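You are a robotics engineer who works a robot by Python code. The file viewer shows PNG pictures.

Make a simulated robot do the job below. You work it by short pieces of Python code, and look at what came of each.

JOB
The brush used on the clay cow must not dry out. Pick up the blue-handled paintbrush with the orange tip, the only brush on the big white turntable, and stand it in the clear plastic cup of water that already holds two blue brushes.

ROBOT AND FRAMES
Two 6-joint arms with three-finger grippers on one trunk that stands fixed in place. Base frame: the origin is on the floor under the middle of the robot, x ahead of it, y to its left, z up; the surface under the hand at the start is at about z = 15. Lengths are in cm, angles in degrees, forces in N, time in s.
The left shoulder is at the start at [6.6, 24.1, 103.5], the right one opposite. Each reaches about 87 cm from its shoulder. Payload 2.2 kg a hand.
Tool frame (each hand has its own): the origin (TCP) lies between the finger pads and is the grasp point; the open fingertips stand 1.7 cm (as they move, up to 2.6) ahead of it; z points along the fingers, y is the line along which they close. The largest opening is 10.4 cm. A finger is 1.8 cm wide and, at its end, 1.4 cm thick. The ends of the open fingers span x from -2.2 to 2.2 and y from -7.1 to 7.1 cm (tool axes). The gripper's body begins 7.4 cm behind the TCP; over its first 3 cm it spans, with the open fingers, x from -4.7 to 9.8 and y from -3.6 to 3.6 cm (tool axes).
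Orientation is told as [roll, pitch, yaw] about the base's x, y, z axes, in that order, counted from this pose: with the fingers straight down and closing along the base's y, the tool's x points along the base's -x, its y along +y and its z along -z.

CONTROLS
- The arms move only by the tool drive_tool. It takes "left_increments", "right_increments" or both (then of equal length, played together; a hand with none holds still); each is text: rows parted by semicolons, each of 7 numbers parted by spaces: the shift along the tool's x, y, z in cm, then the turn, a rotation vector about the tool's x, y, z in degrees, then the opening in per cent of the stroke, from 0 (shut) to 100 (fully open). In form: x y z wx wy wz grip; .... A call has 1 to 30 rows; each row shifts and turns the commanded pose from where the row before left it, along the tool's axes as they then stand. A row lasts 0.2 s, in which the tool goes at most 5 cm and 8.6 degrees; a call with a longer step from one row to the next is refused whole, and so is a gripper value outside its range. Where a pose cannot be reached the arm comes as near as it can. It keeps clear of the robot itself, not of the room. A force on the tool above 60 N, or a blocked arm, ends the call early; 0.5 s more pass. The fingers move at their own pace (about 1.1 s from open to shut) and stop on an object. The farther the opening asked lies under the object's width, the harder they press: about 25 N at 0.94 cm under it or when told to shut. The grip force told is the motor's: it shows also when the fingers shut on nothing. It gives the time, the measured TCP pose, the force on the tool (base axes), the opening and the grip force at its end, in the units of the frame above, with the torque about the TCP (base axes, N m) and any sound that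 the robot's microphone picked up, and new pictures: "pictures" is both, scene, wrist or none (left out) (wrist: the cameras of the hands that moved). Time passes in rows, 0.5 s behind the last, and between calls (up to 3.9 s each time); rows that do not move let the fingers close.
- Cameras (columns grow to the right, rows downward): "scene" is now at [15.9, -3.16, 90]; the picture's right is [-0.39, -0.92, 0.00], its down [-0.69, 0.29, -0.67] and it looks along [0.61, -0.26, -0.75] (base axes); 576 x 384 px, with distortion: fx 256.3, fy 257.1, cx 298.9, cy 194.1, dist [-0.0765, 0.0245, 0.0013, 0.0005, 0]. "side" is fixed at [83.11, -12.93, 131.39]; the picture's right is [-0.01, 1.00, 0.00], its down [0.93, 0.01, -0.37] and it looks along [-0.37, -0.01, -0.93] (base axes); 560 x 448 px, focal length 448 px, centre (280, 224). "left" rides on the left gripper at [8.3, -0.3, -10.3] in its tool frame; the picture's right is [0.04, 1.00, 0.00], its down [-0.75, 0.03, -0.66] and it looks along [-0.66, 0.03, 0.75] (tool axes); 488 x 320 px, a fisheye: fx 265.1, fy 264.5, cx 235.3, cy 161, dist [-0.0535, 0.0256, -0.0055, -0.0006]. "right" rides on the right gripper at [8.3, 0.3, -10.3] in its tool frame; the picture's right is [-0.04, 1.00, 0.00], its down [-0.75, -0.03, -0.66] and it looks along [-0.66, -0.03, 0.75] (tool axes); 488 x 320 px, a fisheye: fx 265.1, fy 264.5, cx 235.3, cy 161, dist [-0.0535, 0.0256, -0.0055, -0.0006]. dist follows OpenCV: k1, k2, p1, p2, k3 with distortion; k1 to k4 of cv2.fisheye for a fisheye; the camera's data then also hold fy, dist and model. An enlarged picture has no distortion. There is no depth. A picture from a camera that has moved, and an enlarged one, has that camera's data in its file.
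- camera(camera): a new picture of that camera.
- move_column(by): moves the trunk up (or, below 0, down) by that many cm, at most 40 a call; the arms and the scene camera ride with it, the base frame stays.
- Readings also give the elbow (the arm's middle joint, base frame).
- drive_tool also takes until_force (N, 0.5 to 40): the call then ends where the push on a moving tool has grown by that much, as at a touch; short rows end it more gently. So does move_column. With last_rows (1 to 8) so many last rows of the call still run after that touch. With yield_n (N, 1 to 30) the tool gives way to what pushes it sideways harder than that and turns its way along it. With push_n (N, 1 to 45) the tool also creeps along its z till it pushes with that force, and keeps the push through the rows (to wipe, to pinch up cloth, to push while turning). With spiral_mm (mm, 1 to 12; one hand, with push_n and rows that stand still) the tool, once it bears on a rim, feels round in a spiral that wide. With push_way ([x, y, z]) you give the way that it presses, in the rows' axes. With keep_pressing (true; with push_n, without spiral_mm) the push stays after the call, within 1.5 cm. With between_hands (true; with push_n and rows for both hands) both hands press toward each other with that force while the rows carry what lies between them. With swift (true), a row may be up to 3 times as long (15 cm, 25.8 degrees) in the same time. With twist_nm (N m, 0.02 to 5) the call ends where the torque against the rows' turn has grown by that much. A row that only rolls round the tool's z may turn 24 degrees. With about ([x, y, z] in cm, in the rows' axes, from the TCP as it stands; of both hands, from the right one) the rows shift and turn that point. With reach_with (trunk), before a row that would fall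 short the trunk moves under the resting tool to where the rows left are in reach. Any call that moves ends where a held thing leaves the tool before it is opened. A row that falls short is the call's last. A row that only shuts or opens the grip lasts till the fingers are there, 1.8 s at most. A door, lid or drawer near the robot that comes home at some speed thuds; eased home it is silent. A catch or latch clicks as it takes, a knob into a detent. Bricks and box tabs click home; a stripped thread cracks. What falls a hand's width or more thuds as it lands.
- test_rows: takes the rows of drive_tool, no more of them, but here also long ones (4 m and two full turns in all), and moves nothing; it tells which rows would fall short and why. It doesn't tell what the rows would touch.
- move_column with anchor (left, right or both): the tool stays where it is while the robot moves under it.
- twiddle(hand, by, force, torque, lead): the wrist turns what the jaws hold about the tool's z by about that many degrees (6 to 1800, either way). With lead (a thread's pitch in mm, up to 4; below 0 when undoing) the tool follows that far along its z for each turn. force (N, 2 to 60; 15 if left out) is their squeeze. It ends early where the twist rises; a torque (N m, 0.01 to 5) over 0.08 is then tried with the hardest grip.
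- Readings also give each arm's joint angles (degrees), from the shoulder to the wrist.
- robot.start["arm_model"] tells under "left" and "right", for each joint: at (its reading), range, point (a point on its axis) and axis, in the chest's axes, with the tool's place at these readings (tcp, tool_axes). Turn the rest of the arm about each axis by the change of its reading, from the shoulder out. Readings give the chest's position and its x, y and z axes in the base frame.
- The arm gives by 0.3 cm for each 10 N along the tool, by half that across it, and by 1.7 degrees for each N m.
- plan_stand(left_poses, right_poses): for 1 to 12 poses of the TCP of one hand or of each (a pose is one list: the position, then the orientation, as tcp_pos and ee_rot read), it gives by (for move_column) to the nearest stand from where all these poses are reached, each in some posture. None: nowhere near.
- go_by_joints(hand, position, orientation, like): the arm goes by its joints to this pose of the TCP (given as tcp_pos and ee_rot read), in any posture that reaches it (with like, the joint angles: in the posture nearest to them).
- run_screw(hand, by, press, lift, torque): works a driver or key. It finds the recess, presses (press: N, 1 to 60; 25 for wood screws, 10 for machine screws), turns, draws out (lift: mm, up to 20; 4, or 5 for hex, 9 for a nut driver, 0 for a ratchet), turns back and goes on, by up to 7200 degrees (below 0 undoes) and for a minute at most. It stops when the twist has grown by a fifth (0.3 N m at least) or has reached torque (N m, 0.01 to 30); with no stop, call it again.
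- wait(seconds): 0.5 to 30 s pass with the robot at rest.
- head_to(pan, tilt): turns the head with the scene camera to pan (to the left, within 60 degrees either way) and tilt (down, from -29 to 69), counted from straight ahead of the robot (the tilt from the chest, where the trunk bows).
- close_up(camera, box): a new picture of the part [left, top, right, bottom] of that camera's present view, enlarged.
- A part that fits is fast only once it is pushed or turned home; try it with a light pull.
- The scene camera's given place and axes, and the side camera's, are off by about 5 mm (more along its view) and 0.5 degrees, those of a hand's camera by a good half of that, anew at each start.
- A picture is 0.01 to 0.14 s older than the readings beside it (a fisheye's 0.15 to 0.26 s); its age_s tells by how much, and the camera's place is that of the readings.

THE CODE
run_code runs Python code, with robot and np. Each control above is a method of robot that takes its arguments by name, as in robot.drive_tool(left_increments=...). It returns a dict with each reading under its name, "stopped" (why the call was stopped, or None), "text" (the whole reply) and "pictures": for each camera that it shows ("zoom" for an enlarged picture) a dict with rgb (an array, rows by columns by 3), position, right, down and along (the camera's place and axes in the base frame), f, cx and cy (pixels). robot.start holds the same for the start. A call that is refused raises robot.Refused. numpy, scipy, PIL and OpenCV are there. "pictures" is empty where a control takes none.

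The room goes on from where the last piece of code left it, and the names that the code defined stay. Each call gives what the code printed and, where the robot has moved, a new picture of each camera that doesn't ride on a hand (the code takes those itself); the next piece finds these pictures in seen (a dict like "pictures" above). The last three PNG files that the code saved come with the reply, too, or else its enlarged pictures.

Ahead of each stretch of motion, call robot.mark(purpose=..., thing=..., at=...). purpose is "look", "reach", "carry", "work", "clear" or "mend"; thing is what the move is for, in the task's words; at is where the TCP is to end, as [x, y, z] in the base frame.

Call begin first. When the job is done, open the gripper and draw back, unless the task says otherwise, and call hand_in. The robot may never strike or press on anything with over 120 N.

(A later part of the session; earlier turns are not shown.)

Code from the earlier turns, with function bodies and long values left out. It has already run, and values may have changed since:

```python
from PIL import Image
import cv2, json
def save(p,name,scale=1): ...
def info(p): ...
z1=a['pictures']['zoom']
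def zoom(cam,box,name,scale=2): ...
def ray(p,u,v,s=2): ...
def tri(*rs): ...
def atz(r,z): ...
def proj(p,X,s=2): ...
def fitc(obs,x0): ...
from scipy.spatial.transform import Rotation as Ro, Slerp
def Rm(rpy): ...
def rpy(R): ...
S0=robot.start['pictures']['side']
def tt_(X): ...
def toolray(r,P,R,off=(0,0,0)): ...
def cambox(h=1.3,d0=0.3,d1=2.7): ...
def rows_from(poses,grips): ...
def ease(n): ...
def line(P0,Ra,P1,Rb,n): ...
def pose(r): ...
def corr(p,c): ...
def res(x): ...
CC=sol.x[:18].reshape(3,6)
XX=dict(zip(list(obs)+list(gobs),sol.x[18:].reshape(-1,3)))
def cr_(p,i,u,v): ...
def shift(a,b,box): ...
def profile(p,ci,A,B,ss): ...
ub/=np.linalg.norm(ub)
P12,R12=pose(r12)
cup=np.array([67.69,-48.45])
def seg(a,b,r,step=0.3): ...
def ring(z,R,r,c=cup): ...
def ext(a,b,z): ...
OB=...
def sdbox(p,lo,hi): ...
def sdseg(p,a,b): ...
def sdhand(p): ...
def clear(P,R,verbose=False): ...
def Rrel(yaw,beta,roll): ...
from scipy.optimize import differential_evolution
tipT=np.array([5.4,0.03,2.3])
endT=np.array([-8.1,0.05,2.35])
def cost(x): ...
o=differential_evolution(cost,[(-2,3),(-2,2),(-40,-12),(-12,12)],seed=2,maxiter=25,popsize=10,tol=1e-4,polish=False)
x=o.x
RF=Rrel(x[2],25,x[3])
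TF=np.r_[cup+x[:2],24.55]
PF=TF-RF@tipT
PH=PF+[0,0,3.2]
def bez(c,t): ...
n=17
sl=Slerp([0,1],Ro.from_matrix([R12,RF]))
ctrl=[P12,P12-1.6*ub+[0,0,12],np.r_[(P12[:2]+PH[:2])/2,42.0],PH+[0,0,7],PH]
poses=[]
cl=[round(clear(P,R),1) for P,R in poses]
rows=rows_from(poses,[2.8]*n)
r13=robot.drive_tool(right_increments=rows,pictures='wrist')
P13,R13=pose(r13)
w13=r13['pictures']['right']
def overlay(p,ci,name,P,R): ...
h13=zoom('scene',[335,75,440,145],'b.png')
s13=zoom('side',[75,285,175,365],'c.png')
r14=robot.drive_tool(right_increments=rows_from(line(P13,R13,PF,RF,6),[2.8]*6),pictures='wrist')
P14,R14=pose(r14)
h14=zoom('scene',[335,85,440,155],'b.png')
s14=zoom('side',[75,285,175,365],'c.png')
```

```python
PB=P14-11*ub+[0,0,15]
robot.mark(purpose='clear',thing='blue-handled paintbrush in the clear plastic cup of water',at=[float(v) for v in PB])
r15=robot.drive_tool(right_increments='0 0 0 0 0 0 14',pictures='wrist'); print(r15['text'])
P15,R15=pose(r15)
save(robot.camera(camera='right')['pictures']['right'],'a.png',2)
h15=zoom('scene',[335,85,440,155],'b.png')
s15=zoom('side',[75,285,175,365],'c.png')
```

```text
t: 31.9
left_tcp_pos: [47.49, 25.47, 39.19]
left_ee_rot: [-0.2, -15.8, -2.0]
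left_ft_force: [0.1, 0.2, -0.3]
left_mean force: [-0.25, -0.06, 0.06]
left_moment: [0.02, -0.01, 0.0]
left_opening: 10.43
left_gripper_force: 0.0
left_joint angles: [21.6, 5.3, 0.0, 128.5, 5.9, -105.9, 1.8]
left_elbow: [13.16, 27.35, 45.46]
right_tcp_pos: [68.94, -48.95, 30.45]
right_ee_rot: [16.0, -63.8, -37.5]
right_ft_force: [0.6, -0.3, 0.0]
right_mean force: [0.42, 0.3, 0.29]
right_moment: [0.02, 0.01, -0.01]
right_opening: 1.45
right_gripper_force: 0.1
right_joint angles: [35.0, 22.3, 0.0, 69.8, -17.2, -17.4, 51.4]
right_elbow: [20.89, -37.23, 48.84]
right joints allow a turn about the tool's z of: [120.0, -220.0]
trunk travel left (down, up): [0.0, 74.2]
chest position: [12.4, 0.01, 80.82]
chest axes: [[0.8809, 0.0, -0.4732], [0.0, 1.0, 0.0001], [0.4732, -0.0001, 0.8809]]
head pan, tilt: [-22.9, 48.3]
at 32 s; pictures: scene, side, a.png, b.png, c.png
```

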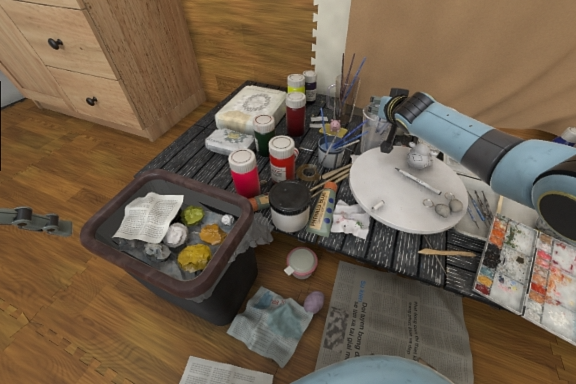

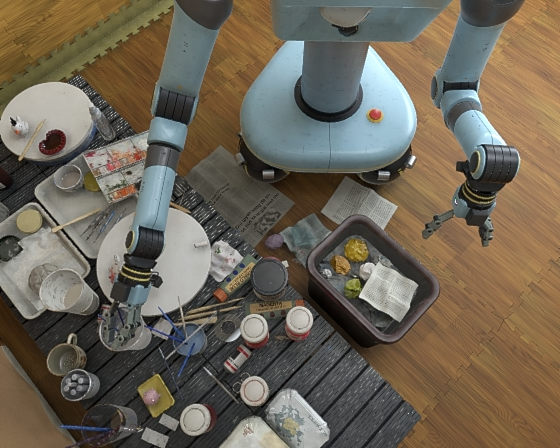

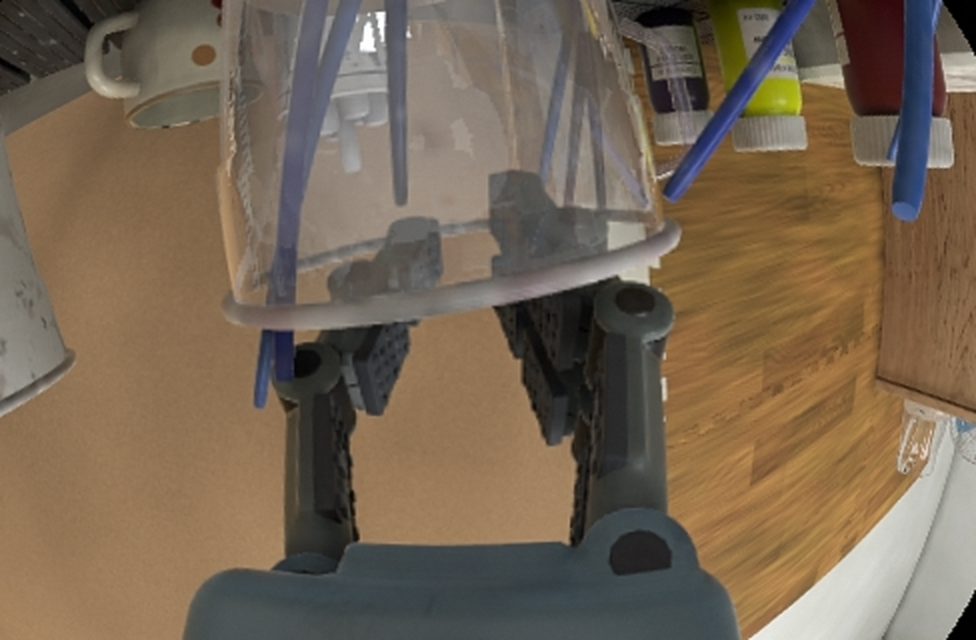

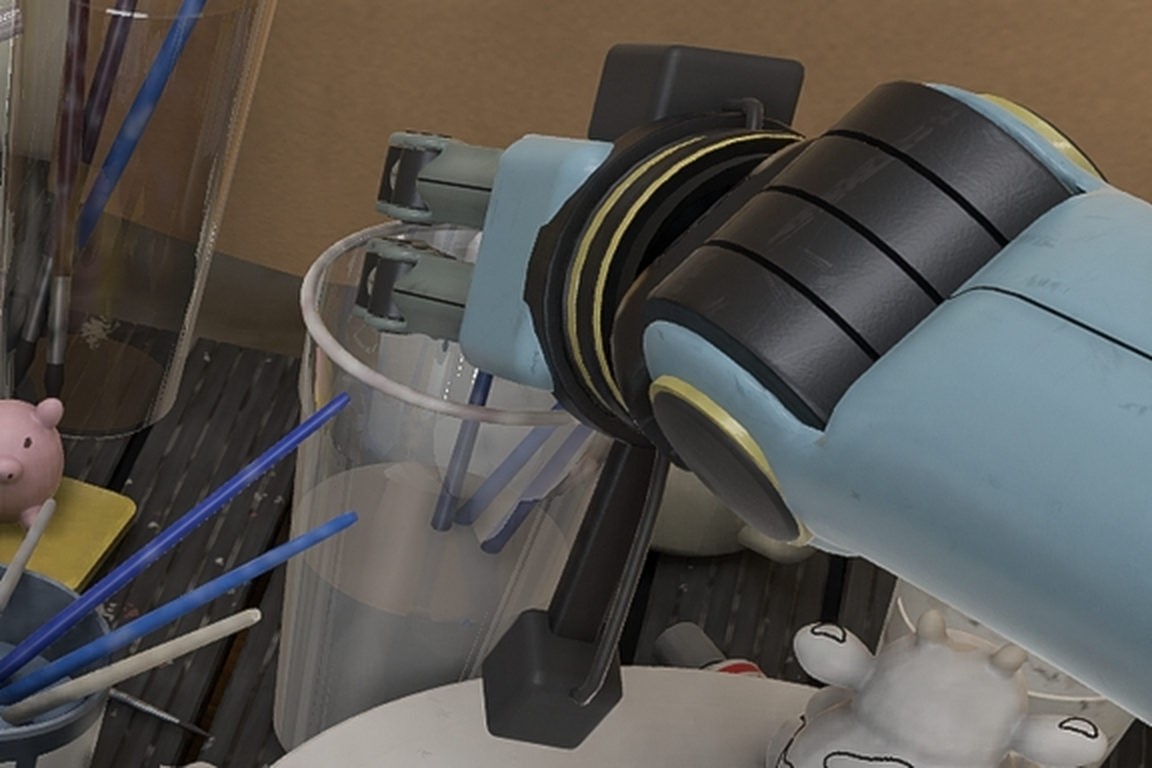

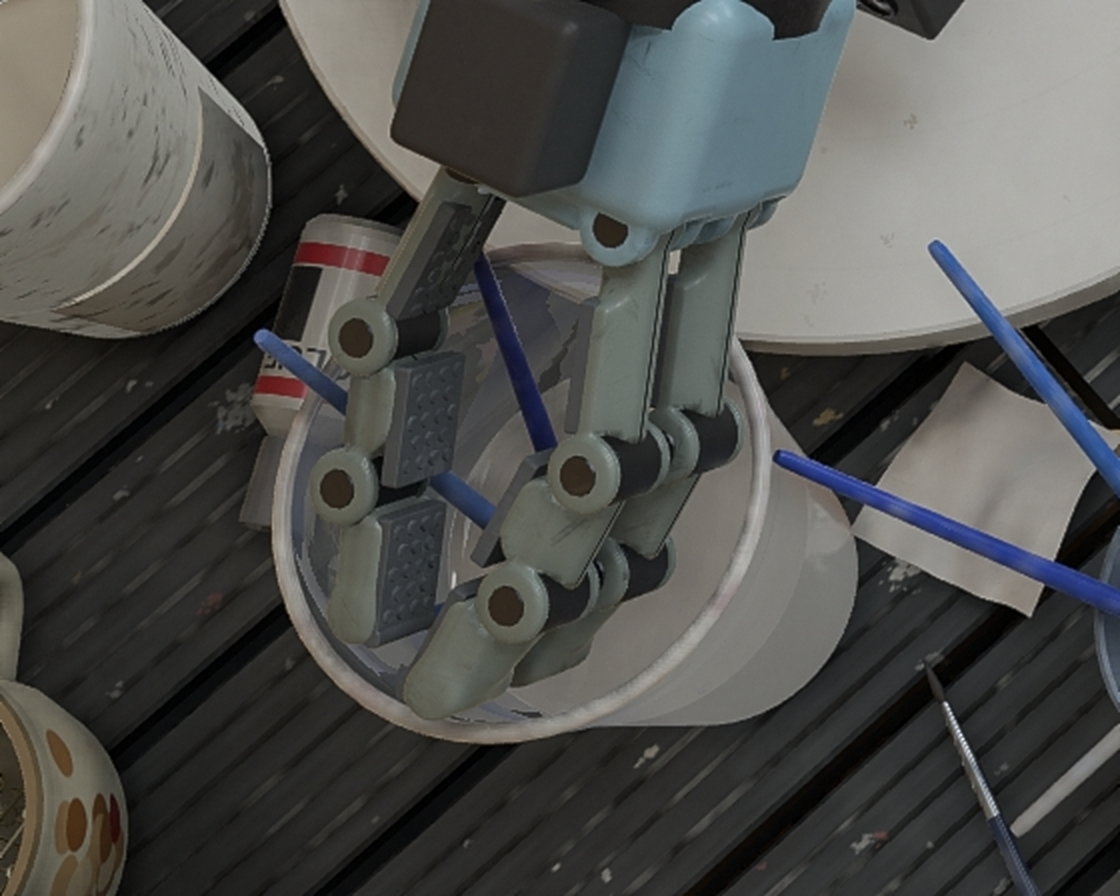

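```python
n=9
ctrl=[P15,P15+[0,0,8],P15+[0,0,13],PB]
poses=[(bez(ctrl,s),R15) for s in ease(n)]
grips=[14 if P[2]-P15[2]<7 else 100 for P,R in poses[1:]]
print([(P.round(1).tolist(),round(float(clear(P,R)),2)) for P,R in poses],grips)
rows=rows_from(poses,grips)
t=robot.test_rows(right_increments=rows); print(t['text']); assert 'every row' in t['text']
r16=robot.drive_tool(right_increments=rows,pictures='wrist'); print(r16['text'])
h16=zoom('scene',[335,85,440,155],'a.png')
s16=zoom('side',[85,295,170,363],'b.png')
s=robot.camera(camera='side')['pictures']['side']
z16=zoom('side',[80,195,240,375],'c.png')
Image.fromarray(np.hstack([z1['rgb'],z16['rgb']])).save('c.png')
```

```text
[([68.9, -49.0, 30.4], 0.65), ([68.9, -48.9, 31.3], 0.95), ([68.9, -48.9, 33.3], 1.72), ([68.8, -48.8, 36.1], 3.29), ([68.3, -48.5, 38.9], 5.16), ([67.1, -47.8, 41.4], 6.66), ([65.2, -46.6, 43.3], 8.0), ([62.7, -45.0, 44.5], 9.47), ([60.6, -43.7, 45.2], 10.82), ([59.6, -43.1, 45.4], 11.46)] [14, 14, 14, 100, 100, 100, 100, 100, 100]
every row is in reach
t: 34.2
left_tcp_pos: [47.49, 25.47, 39.19]
left_ee_rot: [-0.2, -15.8, -2.0]
left_ft_force: [0.0, 1.0, 0.2]
left_moment: [0.0, 0.01, -0.02]
left_opening: 10.43
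left_gripper_force: 0.0
left_joint angles: [21.6, 5.3, 0.0, 128.4, 5.9, -105.9, 1.8]
left_elbow: [13.16, 27.35, 45.46]
right_tcp_pos: [59.62, -43.07, 45.21]
right_ee_rot: [16.0, -63.9, -37.8]
right_ft_force: [0.2, 0.0, -0.1]
right_moment: [-0.04, 0.0, -0.01]
right_opening: 10.4
right_gripper_force: 0.1
right_joint angles: [15.1, 33.5, 0.0, 117.3, -10.5, -48.6, 56.3]
right_elbow: [10.5, -42.91, 51.37]
right joints allow a turn about the tool's z of: [110.0, -220.0]
trunk travel left (down, up): [0.0, 74.2]
chest position: [12.4, 0.02, 80.82]
chest axes: [[0.8809, 0.0001, -0.4733], [0.0, 1.0, 0.0001], [0.4733, 0.0, 0.8809]]
head pan, tilt: [-22.9, 48.3]
at 34 s; pictures: scene, side, a.png, b.png, c.png
```

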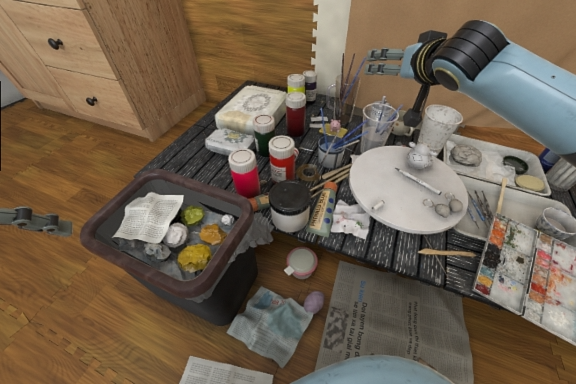

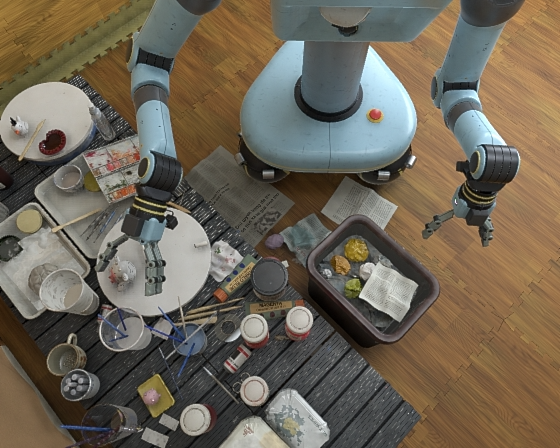

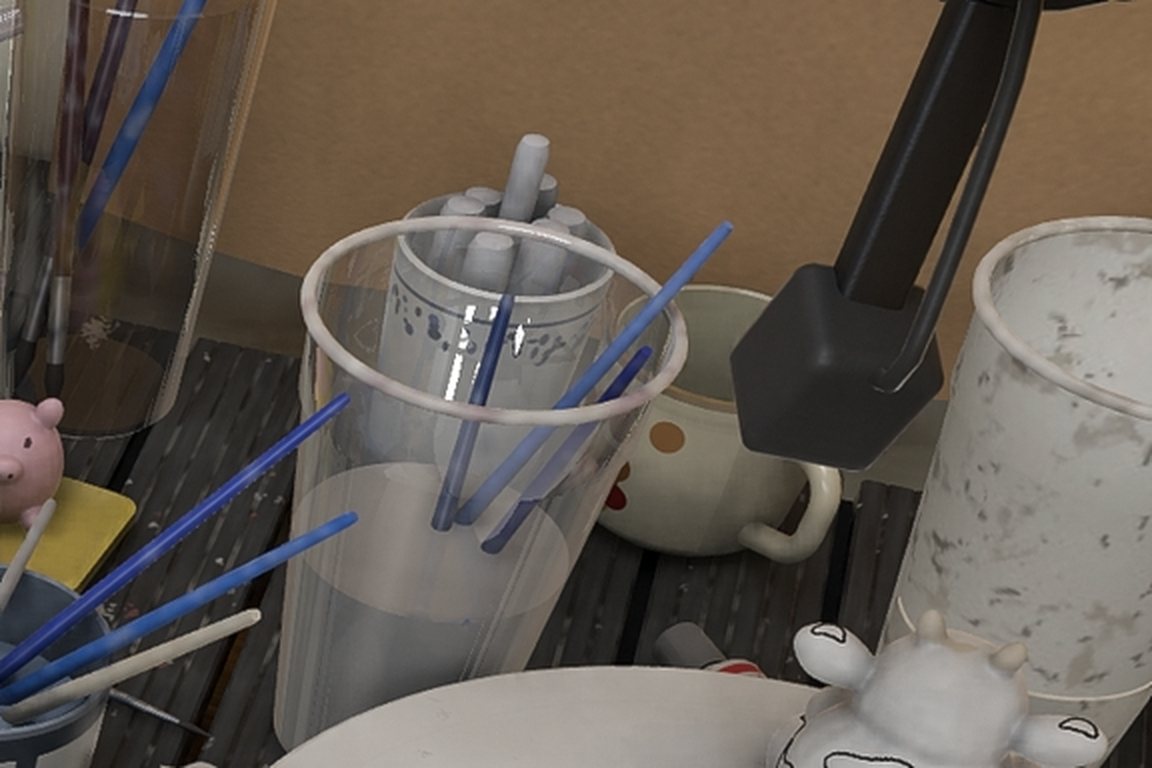

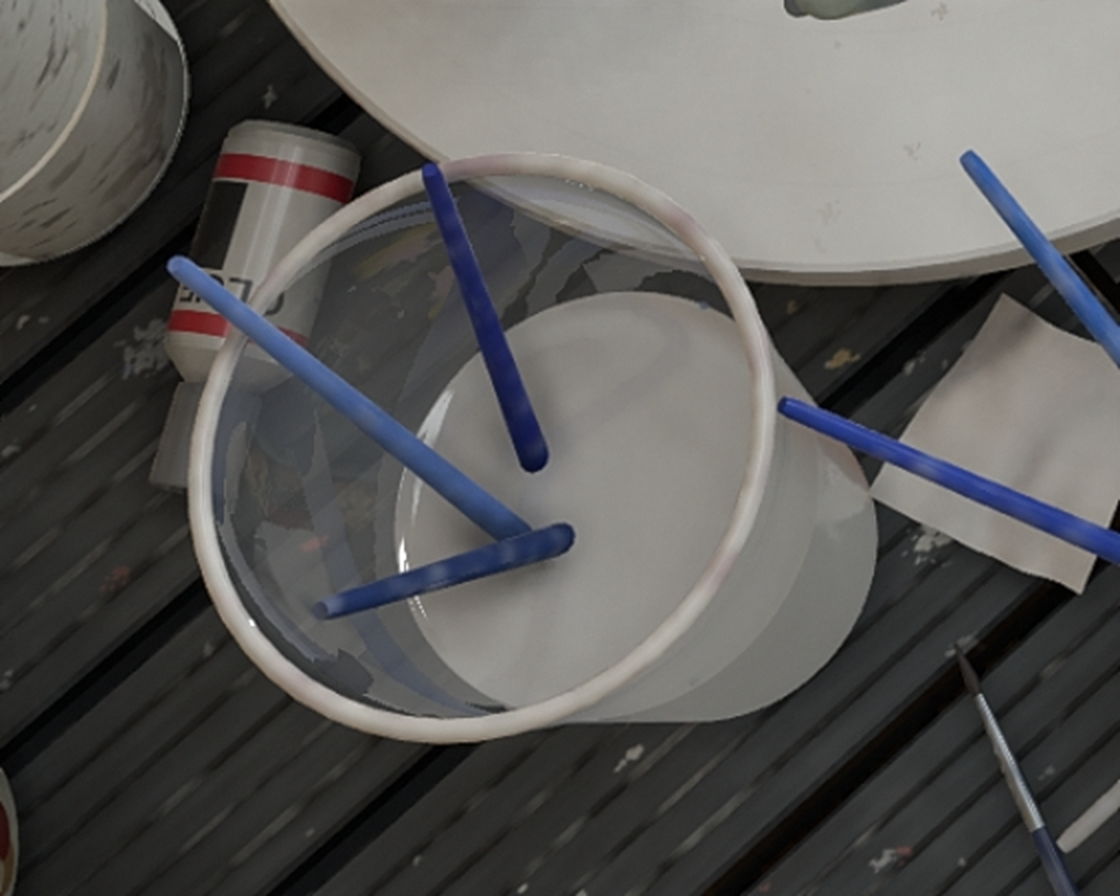

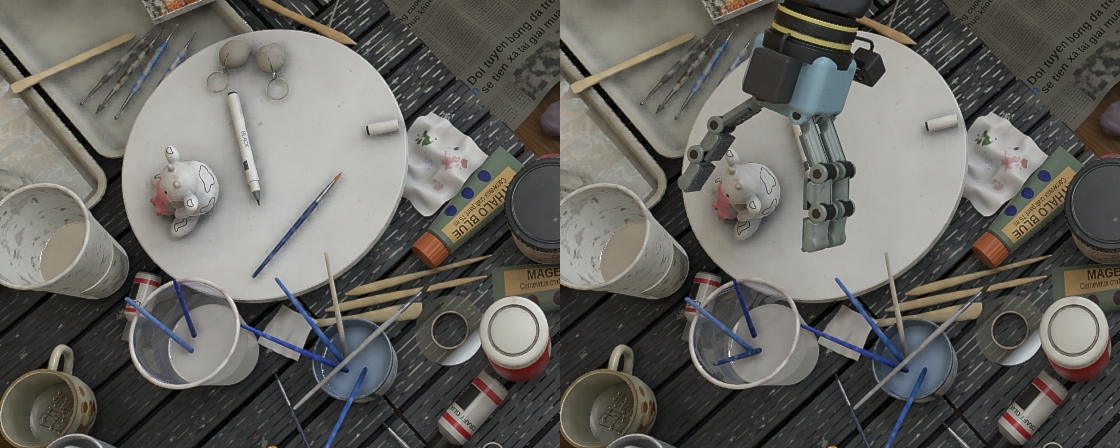

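```python
A=tri(cr_(s16,0,320,610),cr_(h16,1,508,297)); B=tri(cr_(s16,0,563,538),cr_(h16,1,441,525)); print(A,B)
d=(B[0]-A[0]); d/=np.linalg.norm(d); print('lean',np.degrees(np.arccos(-d[2])),'tip',A[0]+13.5*d)
print('other brushes lean',[np.degrees(np.arccos(((XX[k]-XX[k+'w'])/np.linalg.norm(XX[k]-XX[k+'w']))[2])) for k in('b1','b2')])
s=robot.camera(camera='side')['pictures']['side']
Image.fromarray(np.hstack([S0['rgb'][190:360,290:460],s['rgb'][190:360,290:460]])).resize((1190,595),Image.LANCZOS).save('a.png')
```

```text
(array([ 70.35, -51.31,  27.42]), [0.02, 0.02]) (array([ 68.3 , -49.21,  21.86]), [0.03, 0.03])
lean 27.826205410610463 tip [ 65.94804451 -46.80067974  15.48103779]
other brushes lean [np.float64(23.932483683810126), np.float64(23.90973747356249)]
at 34 s; pictures: a.png
```

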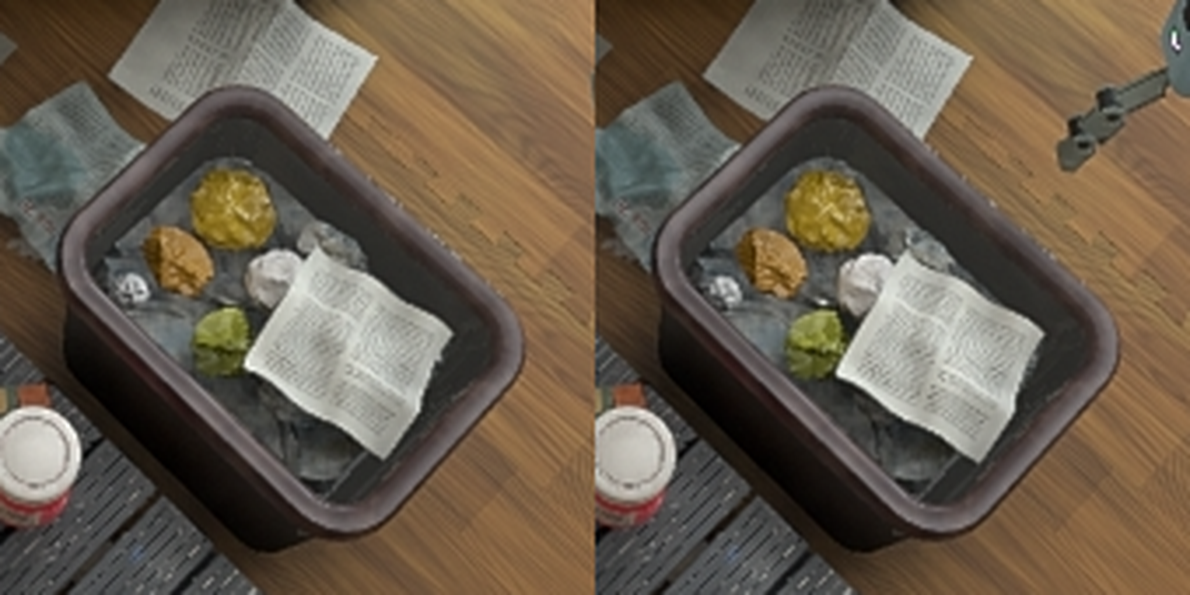

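Request:
hand_in()

```text
Handed in.
```

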